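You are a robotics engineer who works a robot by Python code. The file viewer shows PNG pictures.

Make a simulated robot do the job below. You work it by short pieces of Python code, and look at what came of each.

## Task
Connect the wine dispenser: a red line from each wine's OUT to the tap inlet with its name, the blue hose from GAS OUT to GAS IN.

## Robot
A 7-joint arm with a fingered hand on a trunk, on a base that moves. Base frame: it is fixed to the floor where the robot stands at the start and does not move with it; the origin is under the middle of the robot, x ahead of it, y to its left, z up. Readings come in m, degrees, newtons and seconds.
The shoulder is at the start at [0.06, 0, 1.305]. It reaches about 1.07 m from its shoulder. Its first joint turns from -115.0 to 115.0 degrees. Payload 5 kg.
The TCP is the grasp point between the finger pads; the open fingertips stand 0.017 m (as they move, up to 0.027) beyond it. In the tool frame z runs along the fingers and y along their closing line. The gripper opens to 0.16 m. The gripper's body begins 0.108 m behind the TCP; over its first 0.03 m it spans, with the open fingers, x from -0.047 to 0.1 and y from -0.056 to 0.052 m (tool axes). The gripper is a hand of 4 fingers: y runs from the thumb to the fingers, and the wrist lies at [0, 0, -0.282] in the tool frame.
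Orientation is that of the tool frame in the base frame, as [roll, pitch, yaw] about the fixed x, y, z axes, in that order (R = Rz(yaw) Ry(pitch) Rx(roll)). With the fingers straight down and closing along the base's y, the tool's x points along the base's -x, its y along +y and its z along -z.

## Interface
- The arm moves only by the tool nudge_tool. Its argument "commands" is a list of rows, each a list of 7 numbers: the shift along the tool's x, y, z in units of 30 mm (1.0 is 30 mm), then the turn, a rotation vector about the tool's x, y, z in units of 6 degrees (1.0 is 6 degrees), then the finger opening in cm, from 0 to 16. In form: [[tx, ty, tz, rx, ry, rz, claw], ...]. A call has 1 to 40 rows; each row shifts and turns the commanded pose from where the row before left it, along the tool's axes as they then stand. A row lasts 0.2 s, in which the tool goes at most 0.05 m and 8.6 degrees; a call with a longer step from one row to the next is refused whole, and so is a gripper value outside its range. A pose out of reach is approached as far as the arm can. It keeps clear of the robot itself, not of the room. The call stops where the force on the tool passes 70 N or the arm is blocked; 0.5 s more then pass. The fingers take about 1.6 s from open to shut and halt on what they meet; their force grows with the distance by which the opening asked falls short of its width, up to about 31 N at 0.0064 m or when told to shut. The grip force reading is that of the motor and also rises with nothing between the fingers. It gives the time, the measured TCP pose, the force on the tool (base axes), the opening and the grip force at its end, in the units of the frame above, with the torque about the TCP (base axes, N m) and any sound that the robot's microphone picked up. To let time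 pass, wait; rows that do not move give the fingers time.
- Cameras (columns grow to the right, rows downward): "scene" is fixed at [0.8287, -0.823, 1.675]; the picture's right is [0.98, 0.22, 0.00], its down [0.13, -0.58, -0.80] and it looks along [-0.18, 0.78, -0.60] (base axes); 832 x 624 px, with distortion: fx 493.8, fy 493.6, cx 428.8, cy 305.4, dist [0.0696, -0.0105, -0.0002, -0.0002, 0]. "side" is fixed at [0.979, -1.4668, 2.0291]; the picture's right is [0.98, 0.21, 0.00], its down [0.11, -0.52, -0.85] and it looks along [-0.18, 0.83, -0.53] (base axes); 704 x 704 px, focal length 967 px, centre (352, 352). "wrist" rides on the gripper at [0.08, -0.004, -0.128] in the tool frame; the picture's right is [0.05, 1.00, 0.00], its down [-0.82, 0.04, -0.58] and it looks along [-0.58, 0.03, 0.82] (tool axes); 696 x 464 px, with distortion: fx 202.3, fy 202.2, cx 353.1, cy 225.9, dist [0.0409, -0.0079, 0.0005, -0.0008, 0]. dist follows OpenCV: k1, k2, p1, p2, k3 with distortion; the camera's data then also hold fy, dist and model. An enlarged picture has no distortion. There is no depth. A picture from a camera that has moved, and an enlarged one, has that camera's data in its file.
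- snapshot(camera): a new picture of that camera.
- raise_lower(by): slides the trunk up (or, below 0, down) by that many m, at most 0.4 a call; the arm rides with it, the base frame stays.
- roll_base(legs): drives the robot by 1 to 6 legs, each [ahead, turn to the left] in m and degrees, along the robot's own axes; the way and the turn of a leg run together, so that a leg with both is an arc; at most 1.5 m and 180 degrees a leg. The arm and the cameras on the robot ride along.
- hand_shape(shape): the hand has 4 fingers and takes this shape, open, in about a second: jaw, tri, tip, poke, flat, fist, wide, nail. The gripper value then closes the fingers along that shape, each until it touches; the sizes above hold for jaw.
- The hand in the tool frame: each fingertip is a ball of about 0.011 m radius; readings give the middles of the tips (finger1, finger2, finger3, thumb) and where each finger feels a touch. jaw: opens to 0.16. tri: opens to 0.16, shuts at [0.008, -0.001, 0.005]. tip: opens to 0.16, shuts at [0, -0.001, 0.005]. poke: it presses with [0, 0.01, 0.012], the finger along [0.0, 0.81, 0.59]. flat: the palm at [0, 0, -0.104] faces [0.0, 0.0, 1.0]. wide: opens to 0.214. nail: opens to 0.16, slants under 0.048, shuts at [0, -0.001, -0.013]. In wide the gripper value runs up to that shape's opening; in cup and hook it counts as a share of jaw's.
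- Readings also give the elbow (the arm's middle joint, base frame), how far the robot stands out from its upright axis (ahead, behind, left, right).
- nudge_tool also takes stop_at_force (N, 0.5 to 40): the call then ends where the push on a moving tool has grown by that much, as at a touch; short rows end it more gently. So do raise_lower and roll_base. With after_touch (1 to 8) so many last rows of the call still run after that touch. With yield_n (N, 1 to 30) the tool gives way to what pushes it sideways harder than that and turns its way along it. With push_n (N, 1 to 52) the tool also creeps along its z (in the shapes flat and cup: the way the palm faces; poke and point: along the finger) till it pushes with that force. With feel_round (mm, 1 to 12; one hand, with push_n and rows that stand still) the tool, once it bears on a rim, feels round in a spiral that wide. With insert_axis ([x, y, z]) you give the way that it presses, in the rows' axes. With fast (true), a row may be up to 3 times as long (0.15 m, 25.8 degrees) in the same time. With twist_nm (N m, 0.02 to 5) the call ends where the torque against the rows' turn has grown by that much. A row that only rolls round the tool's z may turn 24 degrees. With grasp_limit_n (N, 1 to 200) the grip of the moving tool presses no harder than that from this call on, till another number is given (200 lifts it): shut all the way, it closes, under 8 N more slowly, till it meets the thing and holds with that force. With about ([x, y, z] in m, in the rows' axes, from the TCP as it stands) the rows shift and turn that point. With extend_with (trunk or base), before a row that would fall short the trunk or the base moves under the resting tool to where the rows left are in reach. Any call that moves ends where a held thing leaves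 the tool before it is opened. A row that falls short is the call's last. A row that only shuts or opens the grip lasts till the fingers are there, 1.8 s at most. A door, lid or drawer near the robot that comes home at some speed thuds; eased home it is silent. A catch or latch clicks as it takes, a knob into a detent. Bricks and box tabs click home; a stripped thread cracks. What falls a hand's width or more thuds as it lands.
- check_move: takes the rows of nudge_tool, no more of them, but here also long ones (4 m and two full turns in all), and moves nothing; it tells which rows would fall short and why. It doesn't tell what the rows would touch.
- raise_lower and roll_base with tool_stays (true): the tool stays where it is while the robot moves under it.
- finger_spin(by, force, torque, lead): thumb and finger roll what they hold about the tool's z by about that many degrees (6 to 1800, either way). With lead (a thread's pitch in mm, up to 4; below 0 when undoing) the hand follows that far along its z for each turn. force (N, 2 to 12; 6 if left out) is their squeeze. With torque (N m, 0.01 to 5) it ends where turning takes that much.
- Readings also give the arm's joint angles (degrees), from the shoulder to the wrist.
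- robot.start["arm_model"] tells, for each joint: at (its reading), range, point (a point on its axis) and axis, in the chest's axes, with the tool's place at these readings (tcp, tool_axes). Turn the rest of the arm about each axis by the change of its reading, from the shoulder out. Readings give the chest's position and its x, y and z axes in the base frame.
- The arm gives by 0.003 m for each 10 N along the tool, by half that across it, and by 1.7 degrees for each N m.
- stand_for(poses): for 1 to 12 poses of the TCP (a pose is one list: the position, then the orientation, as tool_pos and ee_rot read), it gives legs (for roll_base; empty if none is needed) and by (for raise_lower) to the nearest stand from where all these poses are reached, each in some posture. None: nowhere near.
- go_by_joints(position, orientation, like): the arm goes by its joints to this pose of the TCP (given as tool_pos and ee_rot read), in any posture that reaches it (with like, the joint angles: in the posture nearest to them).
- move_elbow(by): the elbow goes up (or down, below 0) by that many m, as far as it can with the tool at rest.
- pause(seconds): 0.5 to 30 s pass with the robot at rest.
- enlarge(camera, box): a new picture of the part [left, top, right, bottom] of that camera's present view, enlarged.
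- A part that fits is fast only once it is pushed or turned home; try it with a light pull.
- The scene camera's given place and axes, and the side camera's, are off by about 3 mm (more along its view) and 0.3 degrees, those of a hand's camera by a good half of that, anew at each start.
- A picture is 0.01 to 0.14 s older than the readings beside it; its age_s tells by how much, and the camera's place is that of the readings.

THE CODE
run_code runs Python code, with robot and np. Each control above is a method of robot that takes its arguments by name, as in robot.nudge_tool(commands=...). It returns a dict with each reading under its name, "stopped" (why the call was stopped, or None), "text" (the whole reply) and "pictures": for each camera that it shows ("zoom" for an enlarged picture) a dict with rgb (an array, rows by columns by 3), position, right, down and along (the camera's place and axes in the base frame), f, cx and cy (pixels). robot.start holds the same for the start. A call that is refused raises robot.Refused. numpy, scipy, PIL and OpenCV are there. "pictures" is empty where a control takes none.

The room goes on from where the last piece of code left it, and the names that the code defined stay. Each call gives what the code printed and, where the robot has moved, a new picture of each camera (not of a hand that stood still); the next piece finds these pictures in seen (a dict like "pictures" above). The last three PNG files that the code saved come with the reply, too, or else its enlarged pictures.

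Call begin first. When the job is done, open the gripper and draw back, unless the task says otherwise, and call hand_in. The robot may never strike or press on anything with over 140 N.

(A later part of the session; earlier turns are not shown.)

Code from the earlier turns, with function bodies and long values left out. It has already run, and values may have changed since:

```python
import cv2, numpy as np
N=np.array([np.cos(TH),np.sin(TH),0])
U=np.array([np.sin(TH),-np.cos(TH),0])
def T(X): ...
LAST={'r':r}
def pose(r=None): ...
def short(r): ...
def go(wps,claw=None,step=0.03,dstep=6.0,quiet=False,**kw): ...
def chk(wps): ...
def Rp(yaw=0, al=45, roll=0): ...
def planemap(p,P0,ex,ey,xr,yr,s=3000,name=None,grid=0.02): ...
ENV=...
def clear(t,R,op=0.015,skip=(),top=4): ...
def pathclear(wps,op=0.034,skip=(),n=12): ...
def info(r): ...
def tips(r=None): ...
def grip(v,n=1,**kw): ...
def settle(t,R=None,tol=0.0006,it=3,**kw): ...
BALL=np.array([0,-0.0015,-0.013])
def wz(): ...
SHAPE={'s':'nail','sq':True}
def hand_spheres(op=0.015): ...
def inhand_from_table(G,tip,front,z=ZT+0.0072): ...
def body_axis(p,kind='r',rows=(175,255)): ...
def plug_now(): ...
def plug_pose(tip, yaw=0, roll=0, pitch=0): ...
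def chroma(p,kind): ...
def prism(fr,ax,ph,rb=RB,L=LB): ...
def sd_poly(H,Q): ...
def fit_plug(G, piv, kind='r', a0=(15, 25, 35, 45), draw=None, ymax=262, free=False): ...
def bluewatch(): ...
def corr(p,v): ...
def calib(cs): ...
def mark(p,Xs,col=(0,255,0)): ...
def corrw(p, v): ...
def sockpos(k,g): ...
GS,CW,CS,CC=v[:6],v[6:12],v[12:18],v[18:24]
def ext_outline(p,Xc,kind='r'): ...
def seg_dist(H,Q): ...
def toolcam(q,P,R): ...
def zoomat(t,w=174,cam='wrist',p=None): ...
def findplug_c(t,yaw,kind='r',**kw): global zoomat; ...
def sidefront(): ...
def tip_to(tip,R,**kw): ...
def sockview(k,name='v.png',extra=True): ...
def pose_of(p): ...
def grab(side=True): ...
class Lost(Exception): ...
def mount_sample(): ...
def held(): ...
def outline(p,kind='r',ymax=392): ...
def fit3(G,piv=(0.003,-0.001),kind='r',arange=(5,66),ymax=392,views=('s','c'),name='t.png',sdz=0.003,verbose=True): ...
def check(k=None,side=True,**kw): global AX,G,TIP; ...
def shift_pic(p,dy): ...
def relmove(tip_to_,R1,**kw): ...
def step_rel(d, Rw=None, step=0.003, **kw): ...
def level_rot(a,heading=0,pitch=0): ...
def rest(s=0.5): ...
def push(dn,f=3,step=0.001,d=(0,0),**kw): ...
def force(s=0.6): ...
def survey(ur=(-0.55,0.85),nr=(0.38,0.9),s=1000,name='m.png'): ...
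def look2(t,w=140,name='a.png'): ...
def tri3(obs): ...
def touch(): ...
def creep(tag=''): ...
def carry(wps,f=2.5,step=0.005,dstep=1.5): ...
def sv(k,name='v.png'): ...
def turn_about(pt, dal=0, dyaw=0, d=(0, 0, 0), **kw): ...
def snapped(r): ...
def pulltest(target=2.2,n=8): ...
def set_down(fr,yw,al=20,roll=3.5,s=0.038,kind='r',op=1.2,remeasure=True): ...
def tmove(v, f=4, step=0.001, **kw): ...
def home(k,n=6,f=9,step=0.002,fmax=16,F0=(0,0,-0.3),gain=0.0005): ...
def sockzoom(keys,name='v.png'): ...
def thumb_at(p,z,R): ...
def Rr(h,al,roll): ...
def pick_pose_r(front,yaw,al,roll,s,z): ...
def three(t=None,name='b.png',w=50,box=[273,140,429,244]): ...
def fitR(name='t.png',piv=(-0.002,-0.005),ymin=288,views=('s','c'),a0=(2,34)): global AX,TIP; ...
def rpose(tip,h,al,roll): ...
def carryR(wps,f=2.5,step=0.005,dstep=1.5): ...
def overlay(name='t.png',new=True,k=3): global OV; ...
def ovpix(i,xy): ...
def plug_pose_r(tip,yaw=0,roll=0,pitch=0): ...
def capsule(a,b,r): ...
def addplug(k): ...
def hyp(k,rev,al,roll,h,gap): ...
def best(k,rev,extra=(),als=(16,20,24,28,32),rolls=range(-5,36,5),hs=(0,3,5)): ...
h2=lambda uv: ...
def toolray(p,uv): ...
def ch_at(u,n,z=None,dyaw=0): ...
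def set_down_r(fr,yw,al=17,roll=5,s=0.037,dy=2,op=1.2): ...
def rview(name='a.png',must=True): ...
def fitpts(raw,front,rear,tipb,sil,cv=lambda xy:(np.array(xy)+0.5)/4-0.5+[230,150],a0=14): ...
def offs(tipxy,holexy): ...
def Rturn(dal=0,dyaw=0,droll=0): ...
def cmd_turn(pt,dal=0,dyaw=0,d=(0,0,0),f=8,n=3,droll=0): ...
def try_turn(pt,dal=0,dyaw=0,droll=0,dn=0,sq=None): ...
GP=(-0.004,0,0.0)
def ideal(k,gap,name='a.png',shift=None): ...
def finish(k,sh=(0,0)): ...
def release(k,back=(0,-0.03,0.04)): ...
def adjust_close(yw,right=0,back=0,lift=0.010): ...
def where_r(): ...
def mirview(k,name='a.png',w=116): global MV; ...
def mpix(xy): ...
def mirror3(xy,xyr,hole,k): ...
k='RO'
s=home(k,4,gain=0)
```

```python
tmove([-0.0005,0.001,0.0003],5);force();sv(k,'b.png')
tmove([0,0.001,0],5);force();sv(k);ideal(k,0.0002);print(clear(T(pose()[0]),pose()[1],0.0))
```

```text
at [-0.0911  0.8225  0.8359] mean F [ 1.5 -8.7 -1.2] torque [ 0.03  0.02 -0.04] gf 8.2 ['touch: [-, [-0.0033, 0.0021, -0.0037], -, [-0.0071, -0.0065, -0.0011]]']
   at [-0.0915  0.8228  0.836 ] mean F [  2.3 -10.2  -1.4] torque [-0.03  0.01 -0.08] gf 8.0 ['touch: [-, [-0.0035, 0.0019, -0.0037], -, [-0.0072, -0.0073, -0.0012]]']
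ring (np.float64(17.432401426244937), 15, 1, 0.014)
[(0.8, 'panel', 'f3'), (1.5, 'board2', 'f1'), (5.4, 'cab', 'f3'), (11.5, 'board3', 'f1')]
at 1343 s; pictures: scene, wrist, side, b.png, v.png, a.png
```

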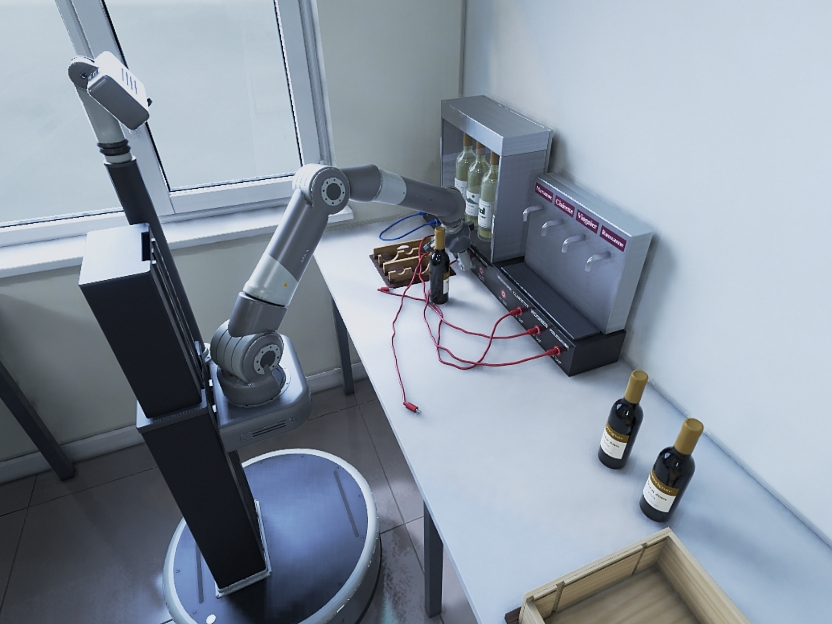

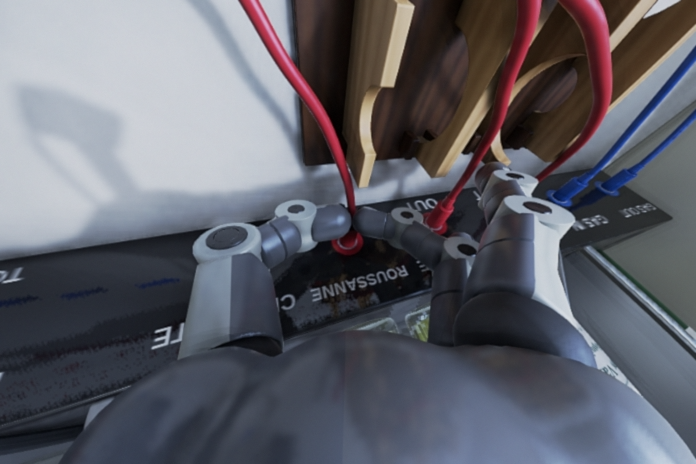

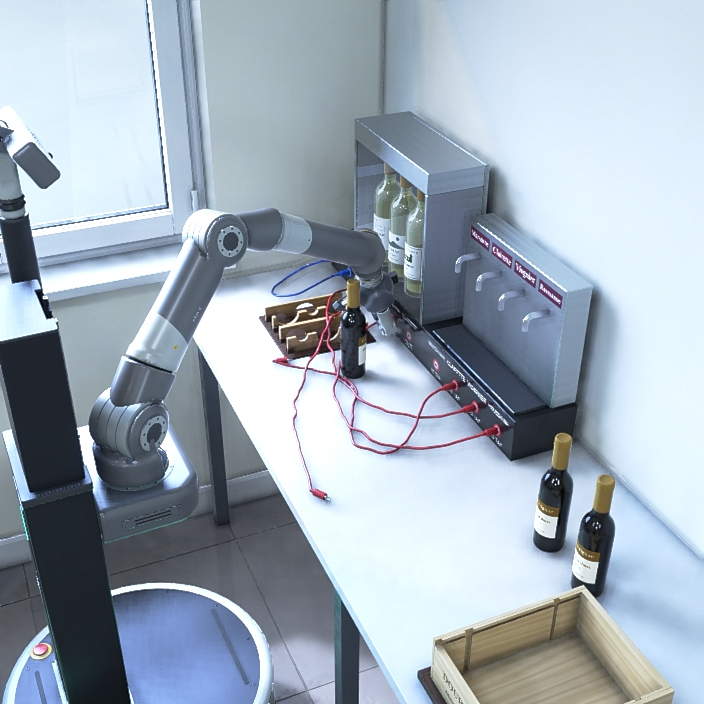

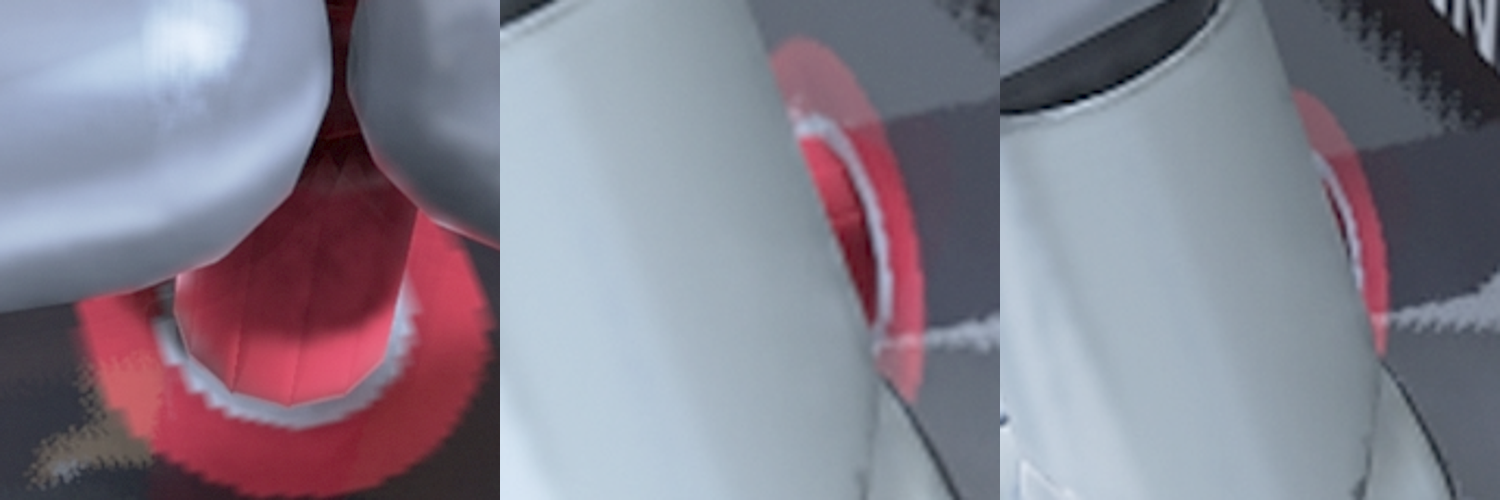

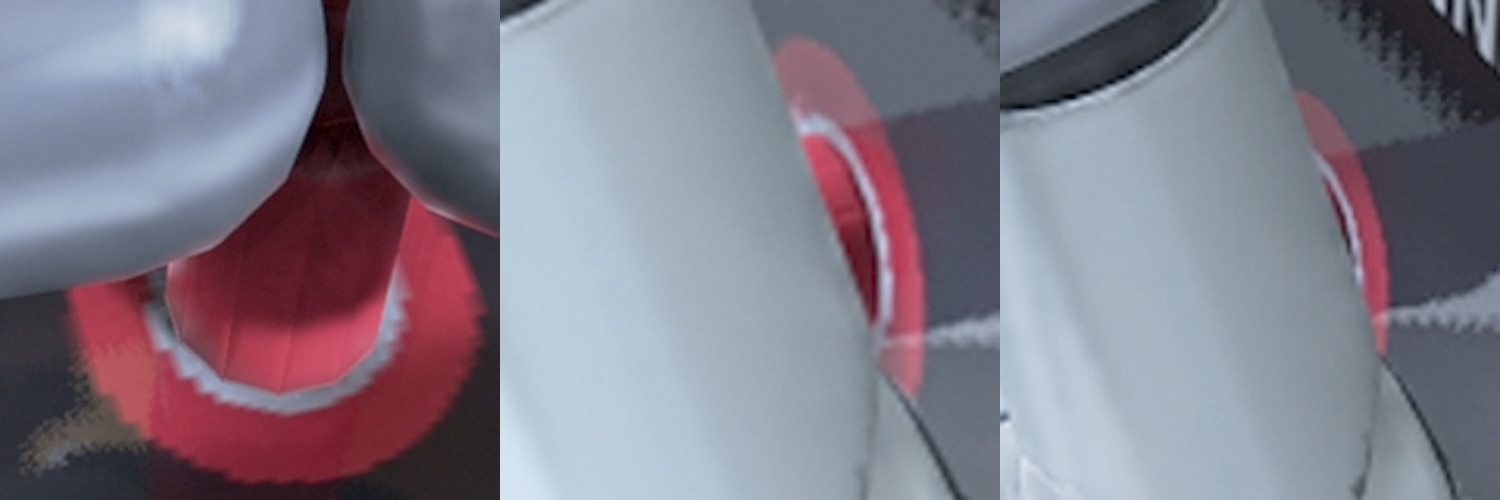

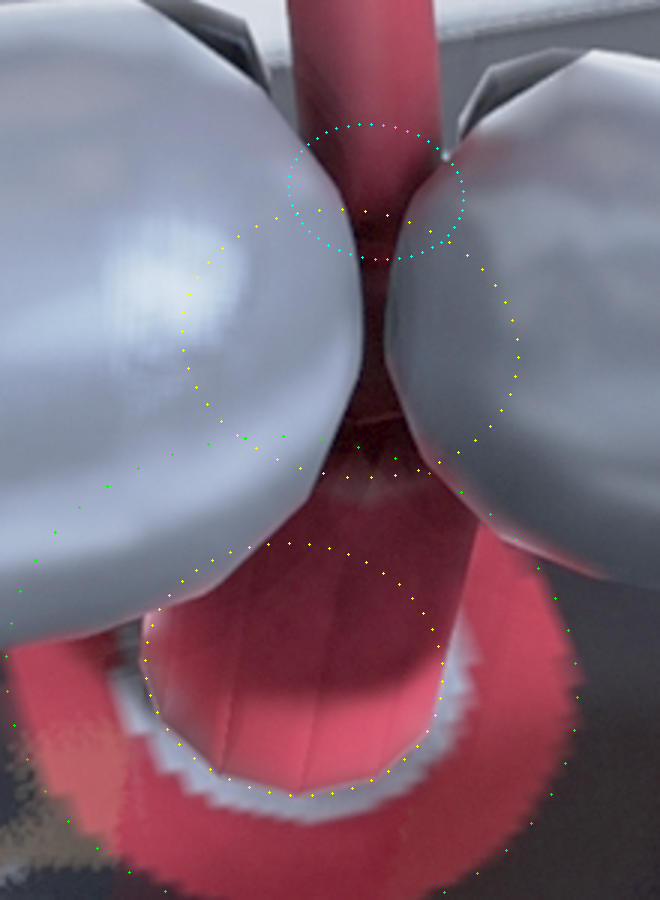

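```python
F=force();tmove([0.0003,F[1]*0.00042,0],20);force()
pulltest(1.8);sv(k)
F=force();tmove([0,F[1]*0.0004,0],5);force()
P,R=pose();SHAPE['sq']=False;z=T(R[:,2])
for s in (0,0.01,0.02,0.03): print(s,clear(T(P)-z*s,R,0.011),clear(T(P)+[0,0,s],R,0.011))
SHAPE['sq']=True
```

```text
at [-0.0915  0.8228  0.836 ] mean F [  2.2 -10.3  -1.7] torque [-0.   -0.04 -0.1 ] gf 8.4 ['touch: [-, [-0.002, 0.0015, -0.0039], -, [-0.0066, -0.0064, -0.0007]]']
   at [-0.0912  0.8226  0.8363] mean F [-0.1 -1.8 -1.6] torque [-0.05  0.01 -0.04] gf 7.9 ['touch: [-, [-0.0034, 0.0032, -0.004], -, [-0.0067, -0.0059, -0.002]]']
   at [-0.0906  0.8219  0.8366] mean F [-0.2  2.7 -0.3] torque [-0.03  0.01  0.01] gf 8.1 ['touch: [-, [-0.0043, 0.0022, -0.0045], -, [-0.0057, -0.0064, -0.0018]]']
   at [-0.0906  0.8219  0.8366] mean F [-0.4  3.  -0.2] torque [-0.04 -0.01  0.01] gf 7.5 ['touch: [-, [-0.0043, 0.0017, -0.0043], -, [-0.0058, -0.0063, -0.0018]]']
   at [-0.0917  0.8231  0.8369] mean F [ 1.3 -1.7 -1.6] torque [-0.04 -0.02 -0.03] gf 7.5 ['touch: [-, [-0.0038, 0.002, -0.004], -, [-0.0066, -0.0051, -0.0011]]']
0 [(7.3, 'cab', 'box'), (9.3, 'panel', 'f3'), (17.9, 'bottle', 'wrist'), (18.4, 'board4', 'f2')] [(7.3, 'cab', 'box'), (9.3, 'panel', 'f3'), (17.9, 'bottle', 'wrist'), (18.4, 'board4', 'f2')]
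0.01 [(10.3, 'cab', 'box'), (15.1, 'panel', 'f3'), (18.6, 'board4', 'f2'), (20.5, 'bottle', 'wrist')] [(7.3, 'cab', 'box'), (13.0, 'panel', 'f3'), (22.4, 'board4', 'f2'), (24.5, 'bottle', 'wrist')]
0.02 [(13.4, 'cab', 'box'), (22.0, 'board4', 'f2'), (22.6, 'panel', 'f3'), (23.1, 'bottle', 'wrist')] [(7.3, 'cab', 'box'), (19.6, 'panel', 'f3'), (28.5, 'board4', 'thumb'), (31.2, 'bottle', 'wrist')]
0.03 [(16.5, 'cab', 'box'), (22.3, 'bottle', 'palm'), (27.7, 'board4', 'f2'), (30.9, 'panel', 'f3')] [(7.3, 'cab', 'box'), (22.8, 'panel', 'thumb'), (34.0, 'board4', 'thumb'), (35.9, 'bottle', 'palm')]
at 1350 s; pictures: scene, wrist, side, v.png
```

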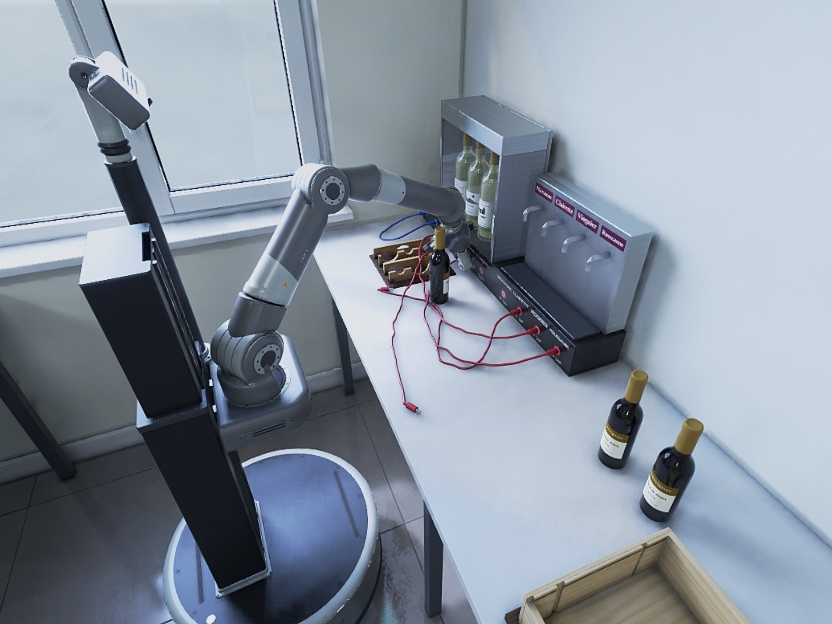

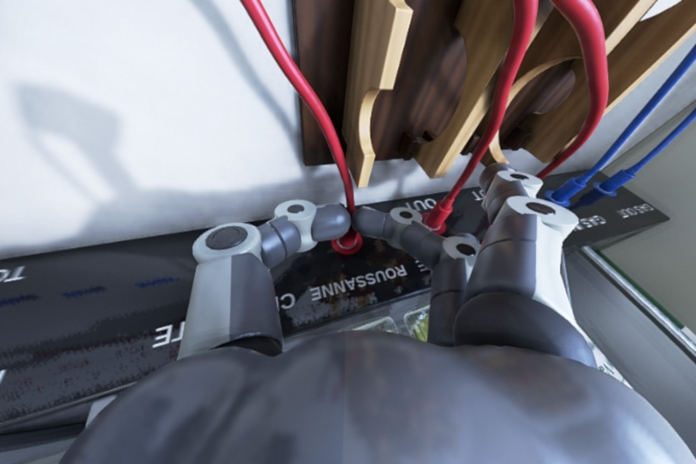

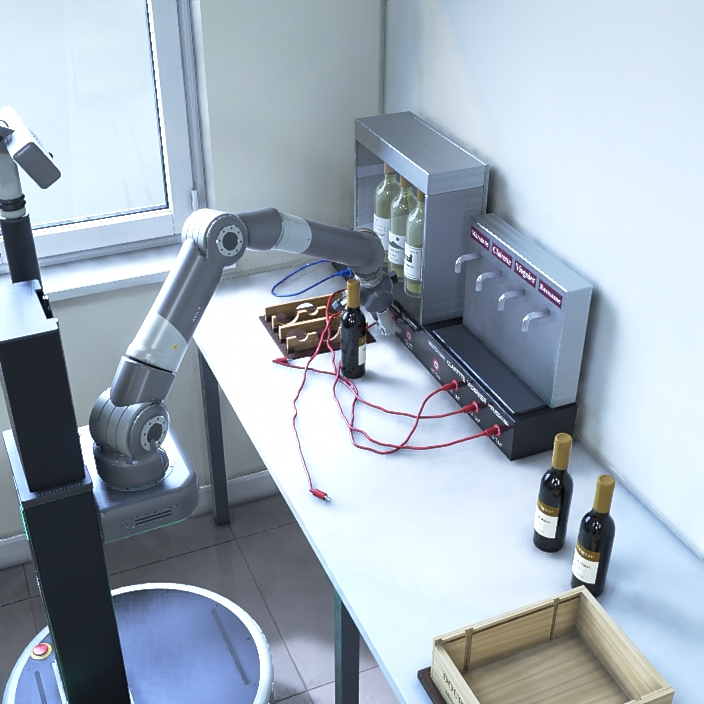

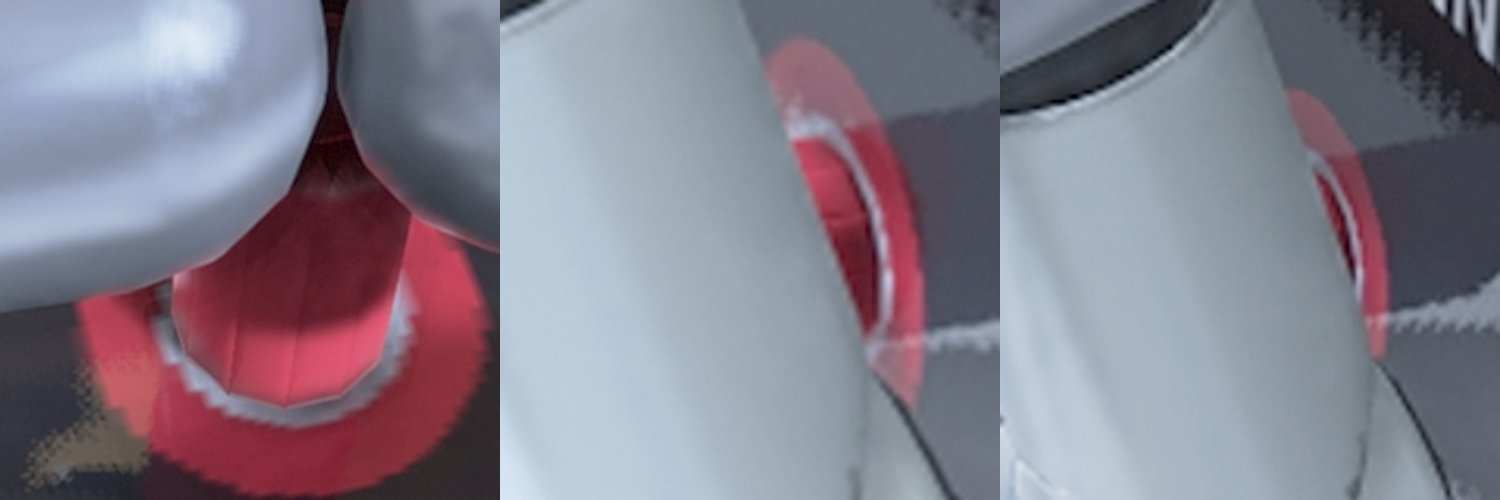

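```python
release(k,back=(-0.012,-0.02,0.04));short(LAST['r'])
P,R=pose()
W=[((-0.13,0.76,0.95),Rr(5,20,8)),((-0.14,0.68,1.06),Rr(5,18,5)),((-0.05,0.60,1.12),Rr(0,15,3))]
w=pathclear(W,0.011);chk(W)
if min(w)[0]>12:
    r=go(W[:1],step=0.006,dstep=2,stop_at_force=4)
    if not r['stopped']: r=go(W[1:],step=0.015,dstep=3)
info(r);rest();sockzoom(['MO','RO','VT'])
```

```text
at [-0.0918  0.8239  0.8365] mean F [  2.1 -10.1  -0.6] torque [-0.01  0.02 -0.09] gf 8.2 ['touch: [-, [-0.0026, 0.0013, -0.0046], -, [-0.0079, -0.0065, -0.0014]]']
   at [-0.0914  0.8238  0.8367] mean F [-0.3 -3.  -1.2] torque [-0.02 -0.02 -0.05] gf 7.4 ['touch: [-, [-0.005, 0.0018, -0.0034], -, [-0.0067, -0.0068, -0.002]]']
t 1354.5 stop: None | T [-0.0908  0.8241  0.8372] z [-0.3308  0.3073 -0.8923] x [-0.0248 -0.948  -0.3173] | F [-0.2  0.   0.2] open 0.0113 gf 0.0 q [-32.0, 38.5, -18.5, 79.8, 21.1, 49.9, -104.3]
    mean force: [-1.18, -0.35, -0.46]
   at [-0.0908  0.8241  0.8371] mean F [ 0.1 -0.2  0.1] torque [0.01 0.02 0.03] gf 0.1 []
   at [-0.0852  0.816   0.8539] mean F [-0.   0.  -0.2] torque [-0.    0.01 -0.02] gf 0.0 []
t 1361.7 stop: None | T [-0.0976  0.7969  0.8954] z [-0.3308  0.3073 -0.8923] x [-0.0248 -0.948  -0.3173] | F [ 1.1 -0.  -0.1] open 0.0113 gf 0.0 q [-35.2, 32.2, -20.0, 81.5, 15.8, 54.1, -100.7]
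clear [(33.4, 'cab', 'box'), (73.5, 'bottle', 'thumb'), (103.4, 'bottle', 'thumb')]
every row is in reach
fingertips at the last pose, as now bent (base frame): [[0.363, 0.471, 1.133], [0.45, 0.4, 1.132], [0.411, 0.504, 1.148], [0.469, 0.372, 1.133]]
t 1365.2 stop: None | T [-0.1292  0.7607  0.9496] z [-0.1576  0.3259 -0.9322] x [ 0.0378 -0.9413 -0.3355] | F [-0.8 -0.2  0. ] open 0.0113 gf 0.2 q [-48.7, 31.1, -28.8, 75.2, -1.5, 65.8, -90.2]
t 1369.5 stop: None | T [-0.0501  0.5998  1.1201] z [-0.0508  0.2658 -0.9627] x [-0.0118 -0.964  -0.2656] | F [-0.2  0.1  0.1] open 0.0113 gf 0.0 q [-62.0, 6.3, -31.1, 81.1, -31.1, 94.6, -84.5]
   elbow [0.179  0.2033 1.3282] chest [0.2409 0.0894 0.9477] head [0.2155, -0.1459, 37.4]
at 1370 s; pictures: scene, wrist, side, v.png
```

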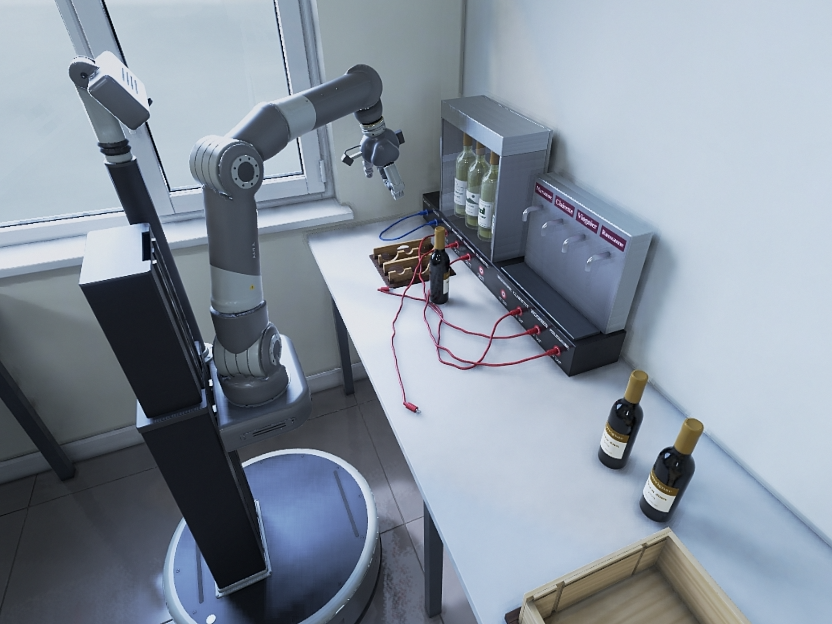

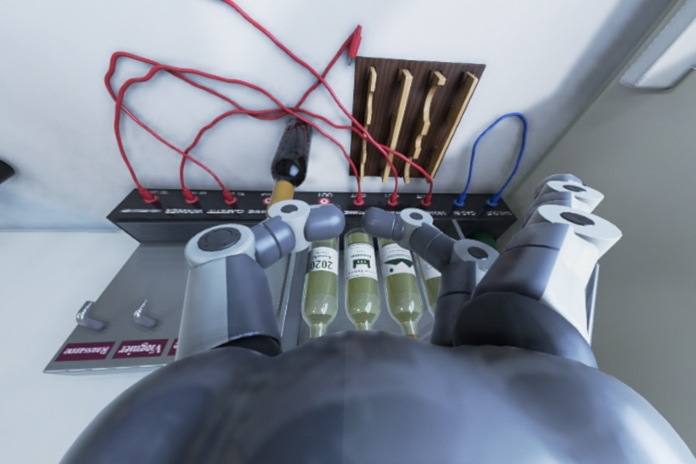

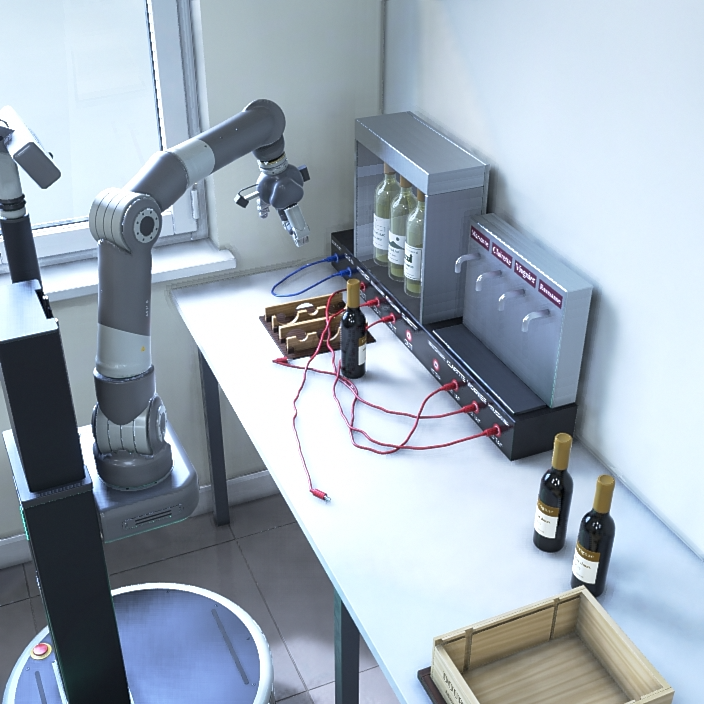

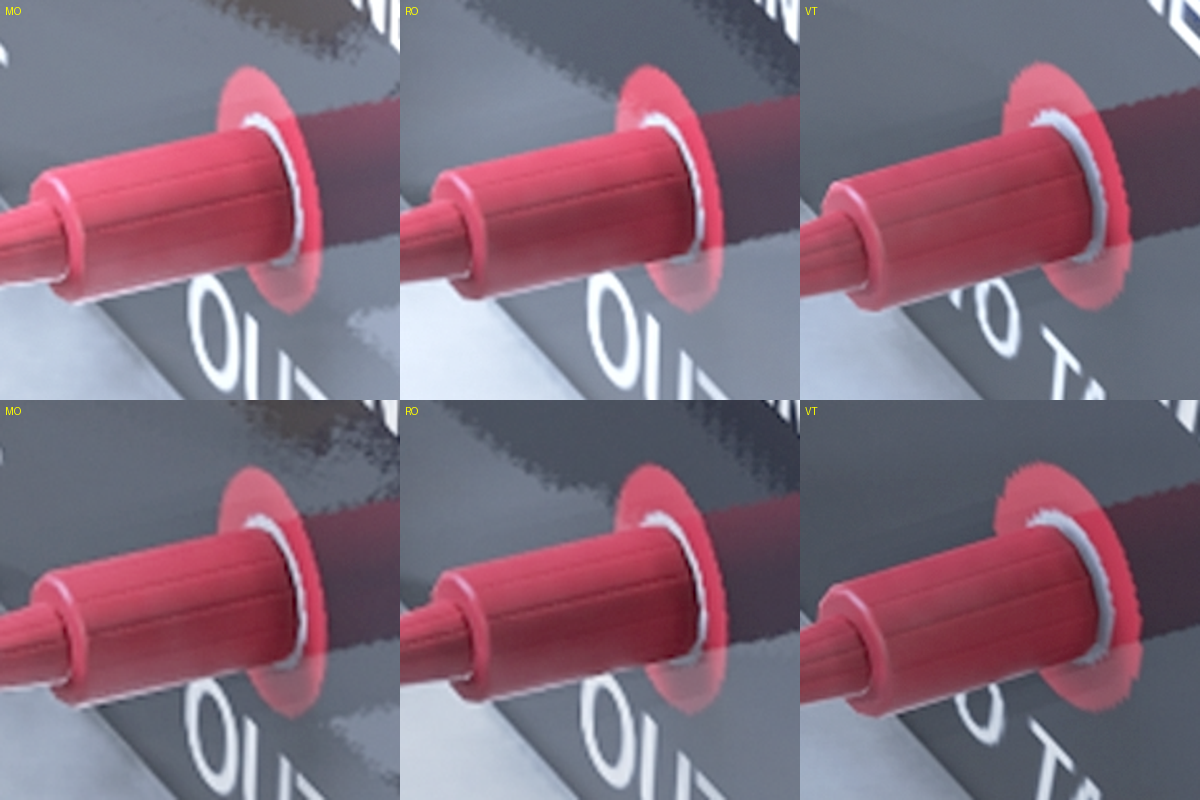

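```python
SHAPE['sq']=False
best('CO',False,als=(20,23,26,28,30,33),rolls=range(5,46,5),hs=(-3,0,3,5,8))
best('CO',True,als=(12,16,20,24),rolls=range(-30,46,5),hs=(0,3,5,8))
for sq in (False,0.5,True):
    SHAPE['sq']=sq;S,nm=hand_spheres(0.0)
    print(sq)
    for g in sorted(set(nm)):
        s=S[[i for i,x in enumerate(nm) if x==g]];print('  ',g,len(s),(s[:,:3]-s[:,3:]).min(0).round(3),(s[:,:3]+s[:,3:]).max(0).round(3))
SHAPE['sq']=False
for z in (0.82,0.9,0.94,0.96,0.98,1.0,1.03): print(z,ENV['bottle'](np.array([[0.04,0.6,z]])))
```

```text
CO fwd ()
    (1.1, 28, 20, -5, (1.4, 'bottle', 'f3'), (1.1, 'cab', 'cam'), (5.2, 'board4', 'thumb'))
    (0.8, 28, 20, -3, (1.5, 'bottle', 'f3'), (0.8, 'panel', 'f1'), (5.2, 'board4', 'thumb'))
    (-0.1, 28, 25, -3, (-0.1, 'board4', 'thumb'), (0.6, 'panel', 'f1'), (0.1, 'board4', 'thumb'))
    (-0.2, 30, 25, -3, (-0.2, 'board4', 'thumb'), (0.9, 'panel', 'f1'), (-0.2, 'board4', 'thumb'))
CO rev ()
    (6.2, 16, 45, 8, (6.3, 'bottle', 'cam'), (6.2, 'cab', 'f3'), (6.9, 'bottle', 'cam'))
    (4.4, 12, 40, 8, (4.4, 'bottle', 'cam'), (5.8, 'panel', 'f3'), (6.3, 'bottle', 'cam'))
    (2.6, 12, 45, 5, (5.6, 'bottle', 'cam'), (2.6, 'cab', 'f3'), (6.8, 'bottle', 'cam'))
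    (2.0, 12, 45, 8, (8.3, 'table', 'thumb'), (2.0, 'panel', 'palm'), (7.0, 'panel', 'palm'))
False
   box 6 [-0.07  -0.014 -0.162] [-0.042  0.014 -0.114]
   cam 6 [ 0.042 -0.02  -0.156] [ 0.106  0.016 -0.12 ]
   f1 18 [ 0.016  0.022 -0.118] [ 0.044  0.135 -0.004]
   f2 18 [-0.014 -0.001 -0.118] [ 0.014  0.072 -0.001]
   f3 18 [-0.044  0.022 -0.118] [-0.016  0.135 -0.004]
   palm 12 [-0.049 -0.057 -0.176] [ 0.049  0.057 -0.097]
   thumb 18 [-0.017 -0.077 -0.117] [ 0.017 -0.002 -0.003]
   wrist 18 [-0.05  -0.05  -0.335] [ 0.05   0.05  -0.139]
0.5
   box 6 [-0.07  -0.014 -0.162] [-0.042  0.014 -0.114]
   cam 6 [ 0.042 -0.02  -0.156] [ 0.106  0.016 -0.12 ]
   f1 18 [ 0.016  0.022 -0.118] [0.044 0.124 0.004]
   f2 18 [-0.014 -0.001 -0.118] [ 0.014  0.072 -0.001]
   f3 18 [-0.044  0.022 -0.118] [-0.016  0.124  0.004]
   palm 12 [-0.049 -0.057 -0.176] [ 0.049  0.057 -0.097]
   thumb 18 [-0.017 -0.077 -0.117] [ 0.017 -0.002 -0.003]
   wrist 18 [-0.05  -0.05  -0.335] [ 0.05   0.05  -0.139]
True
   box 6 [-0.07  -0.014 -0.162] [-0.042  0.014 -0.114]
   cam 6 [ 0.042 -0.02  -0.156] [ 0.106  0.016 -0.12 ]
   f1 18 [ 0.016  0.022 -0.118] [0.044 0.106 0.016]
   f2 18 [-0.014 -0.001 -0.118] [ 0.014  0.072 -0.001]
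   f3 18 [-0.044  0.022 -0.118] [-0.016  0.106  0.016]
   palm 12 [-0.049 -0.057 -0.176] [ 0.049  0.057 -0.097]
   thumb 18 [-0.017 -0.077 -0.117] [ 0.017 -0.002 -0.003]
   wrist 18 [-0.05  -0.05  -0.335] [ 0.05   0.05  -0.139]
0.82 [0.067]
0.9 [0.067]
0.94 [0.067]
0.96 [0.0672]
0.98 [0.0715]
1.0 [0.0798]
1.03 [0.083]
at 1370 s; pictures: none, as the robot has not moved
```

```python
best('CO',True,als=(10,12,14,16,18,20,22),rolls=range(36,62,2),hs=(2,4,6,8,10,12))
for roll in (42,46,50):
  for al in (14,17,20):
    for h in (0,4,8):
        SHAPE['sq']=0.5;t,R_=hyp('CO',True,al,roll,h,0.005)
        c0=clear(t,R_,0.0,top=2)
        cs=min(clear(t+[du,0,0],R_,0.0,top=1)[0]+(round(du,3),) for du in np.arange(0,0.12,0.01))
        print(roll,al,h,c0,'| slide',cs)
SHAPE['sq']=False
```

```text
CO rev ()
    (8.1, 20, 44, 12, (8.1, 'bottle', 'cam'), (8.3, 'table', 'thumb'), (8.3, 'table', 'thumb'))
    (7.9, 18, 42, 12, (7.9, 'bottle', 'cam'), (9.4, 'panel', 'palm'), (8.8, 'bottle', 'cam'))
    (7.6, 16, 40, 12, (7.6, 'bottle', 'cam'), (7.8, 'panel', 'palm'), (9.0, 'bottle', 'cam'))
    (7.6, 18, 44, 12, (8.5, 'table', 'thumb'), (7.6, 'panel', 'palm'), (8.5, 'table', 'thumb'))
42 14 0 [(-9.0, 'bottle', 'cam'), (10.1, 'table', 'thumb')] | slide (-9.0, 'bottle', 'cam', np.float64(0.0))
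42 14 4 [(-2.4, 'bottle', 'cam'), (10.1, 'table', 'thumb')] | slide (-2.4, 'bottle', 'cam', np.float64(0.0))
42 14 8 [(4.7, 'bottle', 'cam'), (10.1, 'table', 'thumb')] | slide (4.7, 'bottle', 'cam', np.float64(0.0))
42 17 0 [(-10.5, 'bottle', 'cam'), (9.9, 'table', 'thumb')] | slide (-10.5, 'bottle', 'cam', np.float64(0.0))
42 17 4 [(-4.8, 'bottle', 'cam'), (9.9, 'table', 'thumb')] | slide (-4.8, 'bottle', 'cam', np.float64(0.0))
42 17 8 [(1.8, 'bottle', 'cam'), (9.9, 'table', 'thumb')] | slide (1.8, 'bottle', 'cam', np.float64(0.0))
42 20 0 [(-12.2, 'bottle', 'cam'), (9.6, 'table', 'thumb')] | slide (-12.2, 'bottle', 'cam', np.float64(0.0))
42 20 4 [(-6.6, 'bottle', 'palm'), (9.6, 'table', 'thumb')] | slide (-6.6, 'bottle', 'palm', np.float64(0.0))
42 20 8 [(-1.2, 'bottle', 'palm'), (9.6, 'table', 'thumb')] | slide (-1.2, 'bottle', 'palm', np.float64(0.0))
46 14 0 [(-3.9, 'bottle', 'cam'), (7.5, 'table', 'thumb')] | slide (-3.9, 'bottle', 'cam', np.float64(0.0))
46 14 4 [(2.8, 'bottle', 'cam'), (7.5, 'table', 'thumb')] | slide (2.8, 'bottle', 'cam', np.float64(0.0))
46 14 8 [(7.5, 'table', 'thumb'), (10.0, 'bottle', 'cam')] | slide (7.5, 'table', 'thumb', np.float64(0.0))
46 17 0 [(-6.1, 'bottle', 'cam'), (7.3, 'table', 'thumb')] | slide (-6.1, 'bottle', 'cam', np.float64(0.0))
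46 17 4 [(-0.1, 'bottle', 'cam'), (7.3, 'table', 'thumb')] | slide (-0.1, 'bottle', 'cam', np.float64(0.0))
46 17 8 [(6.6, 'bottle', 'cam'), (7.3, 'table', 'thumb')] | slide (6.6, 'bottle', 'cam', np.float64(0.0))
46 20 0 [(-9.1, 'bottle', 'palm'), (7.0, 'table', 'thumb')] | slide (-9.1, 'bottle', 'palm', np.float64(0.0))
46 20 4 [(-3.3, 'bottle', 'palm'), (7.0, 'table', 'thumb')] | slide (-3.3, 'bottle', 'palm', np.float64(0.0))
46 20 8 [(2.7, 'bottle', 'palm'), (7.0, 'table', 'thumb')] | slide (2.7, 'bottle', 'palm', np.float64(0.0))
50 14 0 [(0.9, 'bottle', 'cam'), (5.0, 'table', 'thumb')] | slide (0.9, 'bottle', 'cam', np.float64(0.0))
50 14 4 [(5.0, 'table', 'thumb'), (7.7, 'bottle', 'cam')] | slide (5.0, 'table', 'thumb', np.float64(0.0))
50 14 8 [(5.0, 'table', 'thumb'), (14.9, 'tower', 'box')] | slide (5.0, 'table', 'thumb', np.float64(0.0))
50 17 0 [(-1.9, 'bottle', 'cam'), (4.8, 'table', 'thumb')] | slide (-1.9, 'bottle', 'cam', np.float64(0.0))
50 17 4 [(4.3, 'bottle', 'cam'), (4.8, 'table', 'thumb')] | slide (4.3, 'bottle', 'cam', np.float64(0.0))
50 17 8 [(4.8, 'table', 'thumb'), (11.2, 'bottle', 'cam')] | slide (4.8, 'table', 'thumb', np.float64(0.0))
50 20 0 [(-5.9, 'bottle', 'palm'), (4.5, 'table', 'thumb')] | slide (-5.9, 'bottle', 'palm', np.float64(0.0))
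50 20 4 [(0.5, 'bottle', 'palm'), (4.5, 'table', 'thumb')] | slide (0.5, 'bottle', 'palm', np.float64(0.0))
50 20 8 [(4.5, 'table', 'thumb'), (6.8, 'bottle', 'palm')] | slide (4.5, 'table', 'thumb', np.float64(0.0))
at 1370 s; pictures: none, as the robot has not moved
```

```python
W=[((-0.05,0.56,1.11),Rr(-60,8,0)),((-0.05,0.55,1.10),Rr(-130,0,0)),((-0.055,0.55,1.06),Rp(-10,5,3)),((-0.062,0.535,0.90),Rp(-10,5,5))]
w=pathclear(W,0.03);r=chk(W)
if min(w)[0]>12 and 'every row' in r['text']:
    r=go(W[:3],claw=2.6,step=0.015,dstep=5)
    r=go(W[3:],step=0.008,dstep=3,stop_at_force=5);info(r);rest()
    p=corrw(zoomat((-0.055,0.57,0.807),174),CW)
    planemap(p,np.array([0,0,0.807]),U,N,(-0.13,0.03),(0.50,0.65),s=5500,name='a.png',grid=0.01)
    look2((-0.055,0.565,0.807),70,'b.png')
```

```text
clear [(123.5, 'bottle', 'thumb'), (74.1, 'bottle', 'f1'), (70.0, 'bottle', 'f1'), (70.9, 'board4', 'thumb')]
every row is in reach
fingertips at the last pose, as now bent (base frame): [[0.478, 0.263, 0.929], [0.405, 0.347, 0.914], [0.424, 0.237, 0.924], [0.39, 0.377, 0.913]]
t 1379.1 stop: None | T [-0.0555  0.5489  1.0618] z [ 0.0681  0.0746 -0.9949] x [0.173  0.9812 0.0854] | F [-0.3  0.2  0.4] open 0.0262 gf 0.0 q [-88.5, 15.4, -63.1, 84.9, -24.5, 104.1, 95.4]
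t 1386.0 stop: None | T [-0.0598  0.5336  0.8983] z [ 0.0989  0.0753 -0.9922] x [0.1609 0.9828 0.0906] | F [0.3 0.5 0.2] open 0.0262 gf 0.2 q [-90.0, 21.1, -60.7, 104.4, -9.1, 76.5, 105.8]
   elbow [0.0789 0.1791 1.3047] chest [0.2405 0.0891 0.9481] head [0.2155, -0.1459, 37.4]
at 1386 s; pictures: scene, wrist, side, a.png, b.png
```

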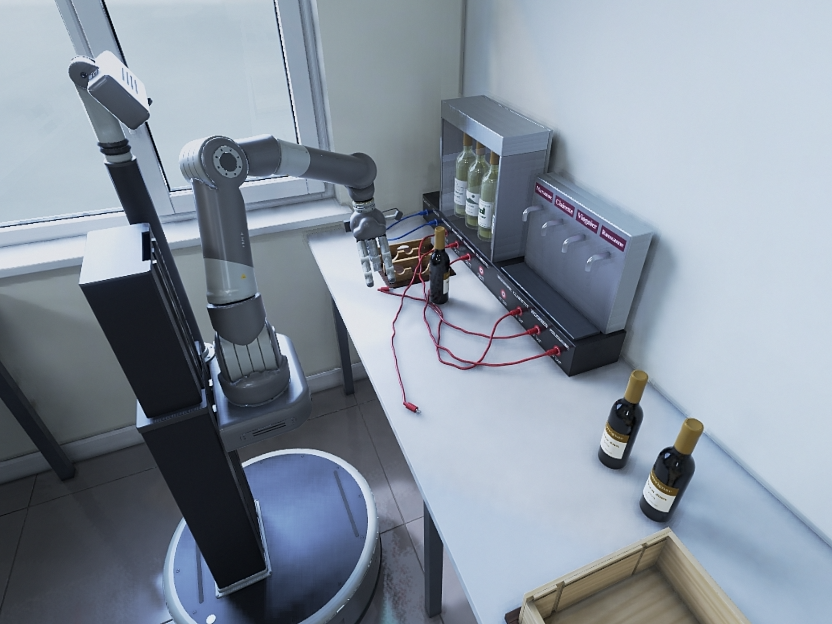

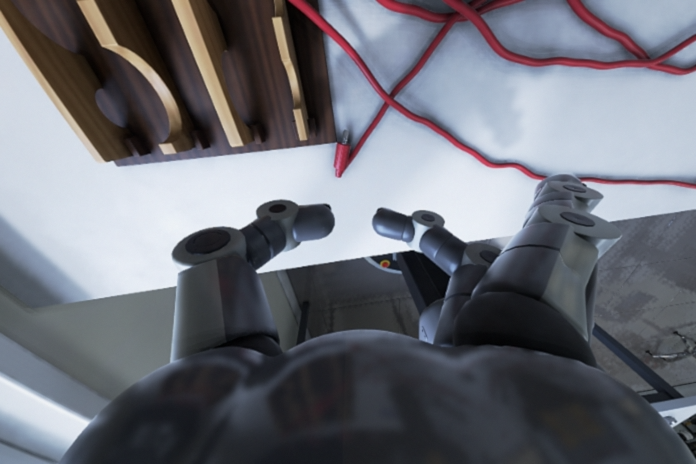

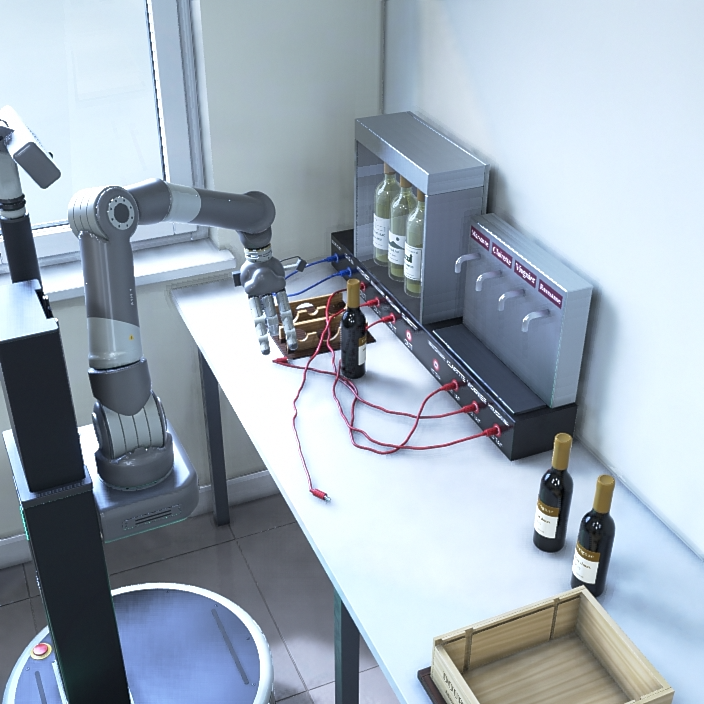

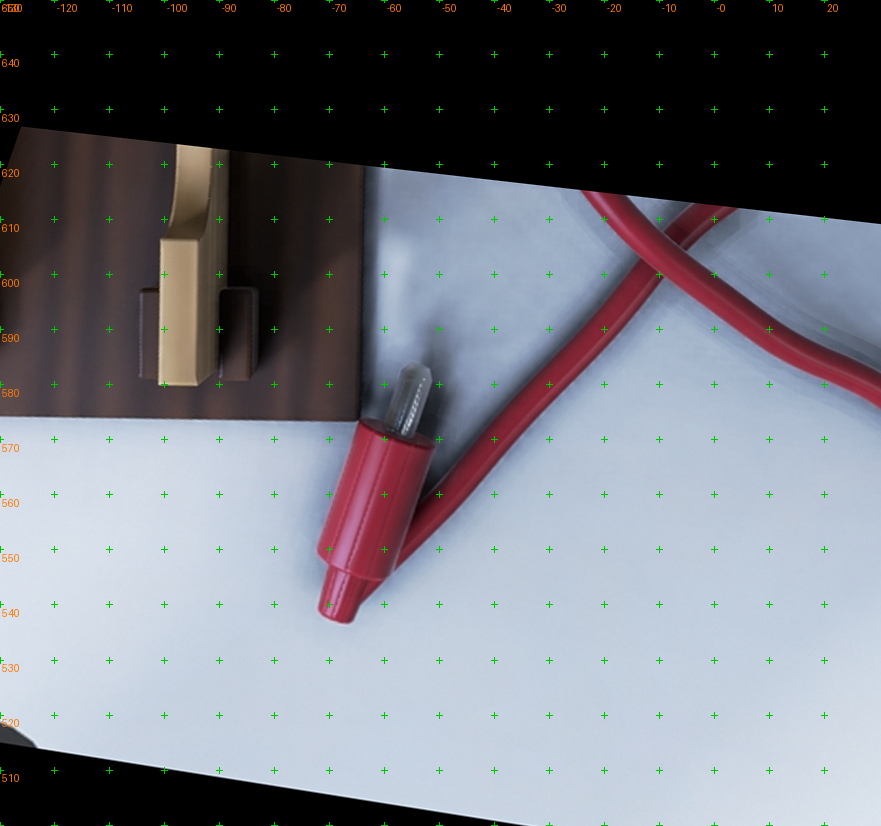

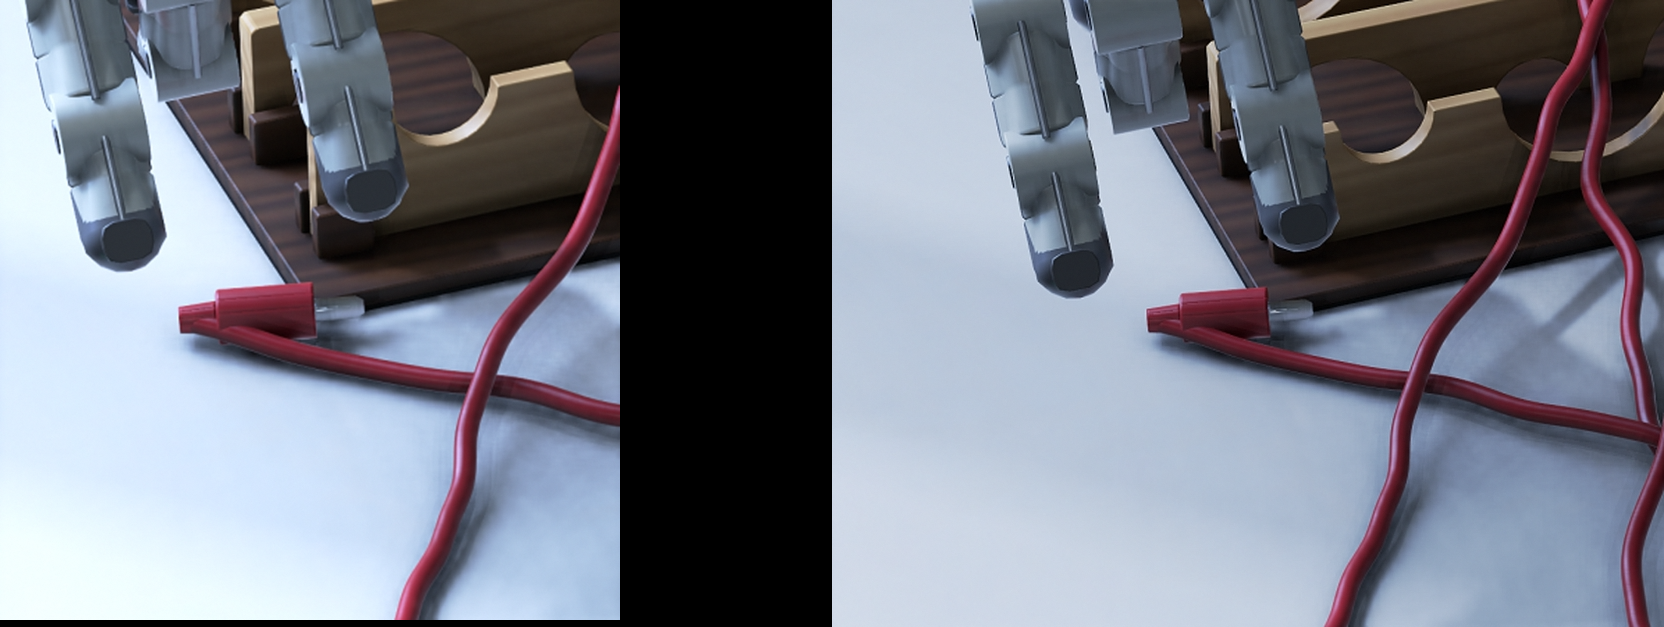

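```python
def body_pose(c,h,z,al=5,roll=4):
    R=Rp(h,al,roll);return np.array([c[0],c[1],z])-T(R@BALL),R
c=np.array([-0.0615,0.5595])
for z in (0.83,0.821,0.818): print(z,clear(*body_pose(c,-3,z),0.022))
r=go([body_pose(c,-3,0.84)],claw=2.2,step=0.006,dstep=2,stop_at_force=4)
rest();r=settle(*body_pose(c,-3,0.828),step=0.002,stop_at_force=2.5,tol=0.001,it=2);print(tips())
three(name='a.png',box=[273,160,429,264])
```

```text
0.83 [(14.2, 'plate', 'thumb'), (14.9, 'board4', 'thumb'), (19.4, 'table', 'thumb'), (19.5, 'board3', 'thumb')]
0.821 [(6.1, 'plate', 'thumb'), (10.4, 'table', 'thumb'), (14.9, 'board4', 'thumb'), (17.0, 'board3', 'thumb')]
0.818 [(3.4, 'plate', 'thumb'), (7.4, 'table', 'thumb'), (14.9, 'board4', 'thumb'), (16.5, 'board3', 'thumb')]
t 1389.9 stop: None | T [-0.0612  0.5609  0.8266] z [ 0.072   0.0801 -0.9942] x [0.0487 0.9953 0.0837] | F [-0.4 -0.2 -0.8] open 0.0222 gf 0.2 q [-80.4, 27.5, -53.5, 106.7, 1.3, 65.6, 96.8]
t 1392.8 stop: None | T [-0.0584  0.559   0.8156] z [ 0.0742  0.0886 -0.9933] x [0.0486 0.9945 0.0924] | F [-0.2 -0.5 -0.6] open 0.0222 gf 0.1 q [-80.7, 27.8, -53.4, 108.4, 2.4, 62.9, 97.6]
[[ 0.0657  0.5808  0.8405]
 [-0.0378  0.5573  0.8275]
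 [ 0.0628  0.5214  0.8361]
 [-0.0838  0.5584  0.8279]]
at 1393 s; pictures: scene, wrist, side, a.png
```

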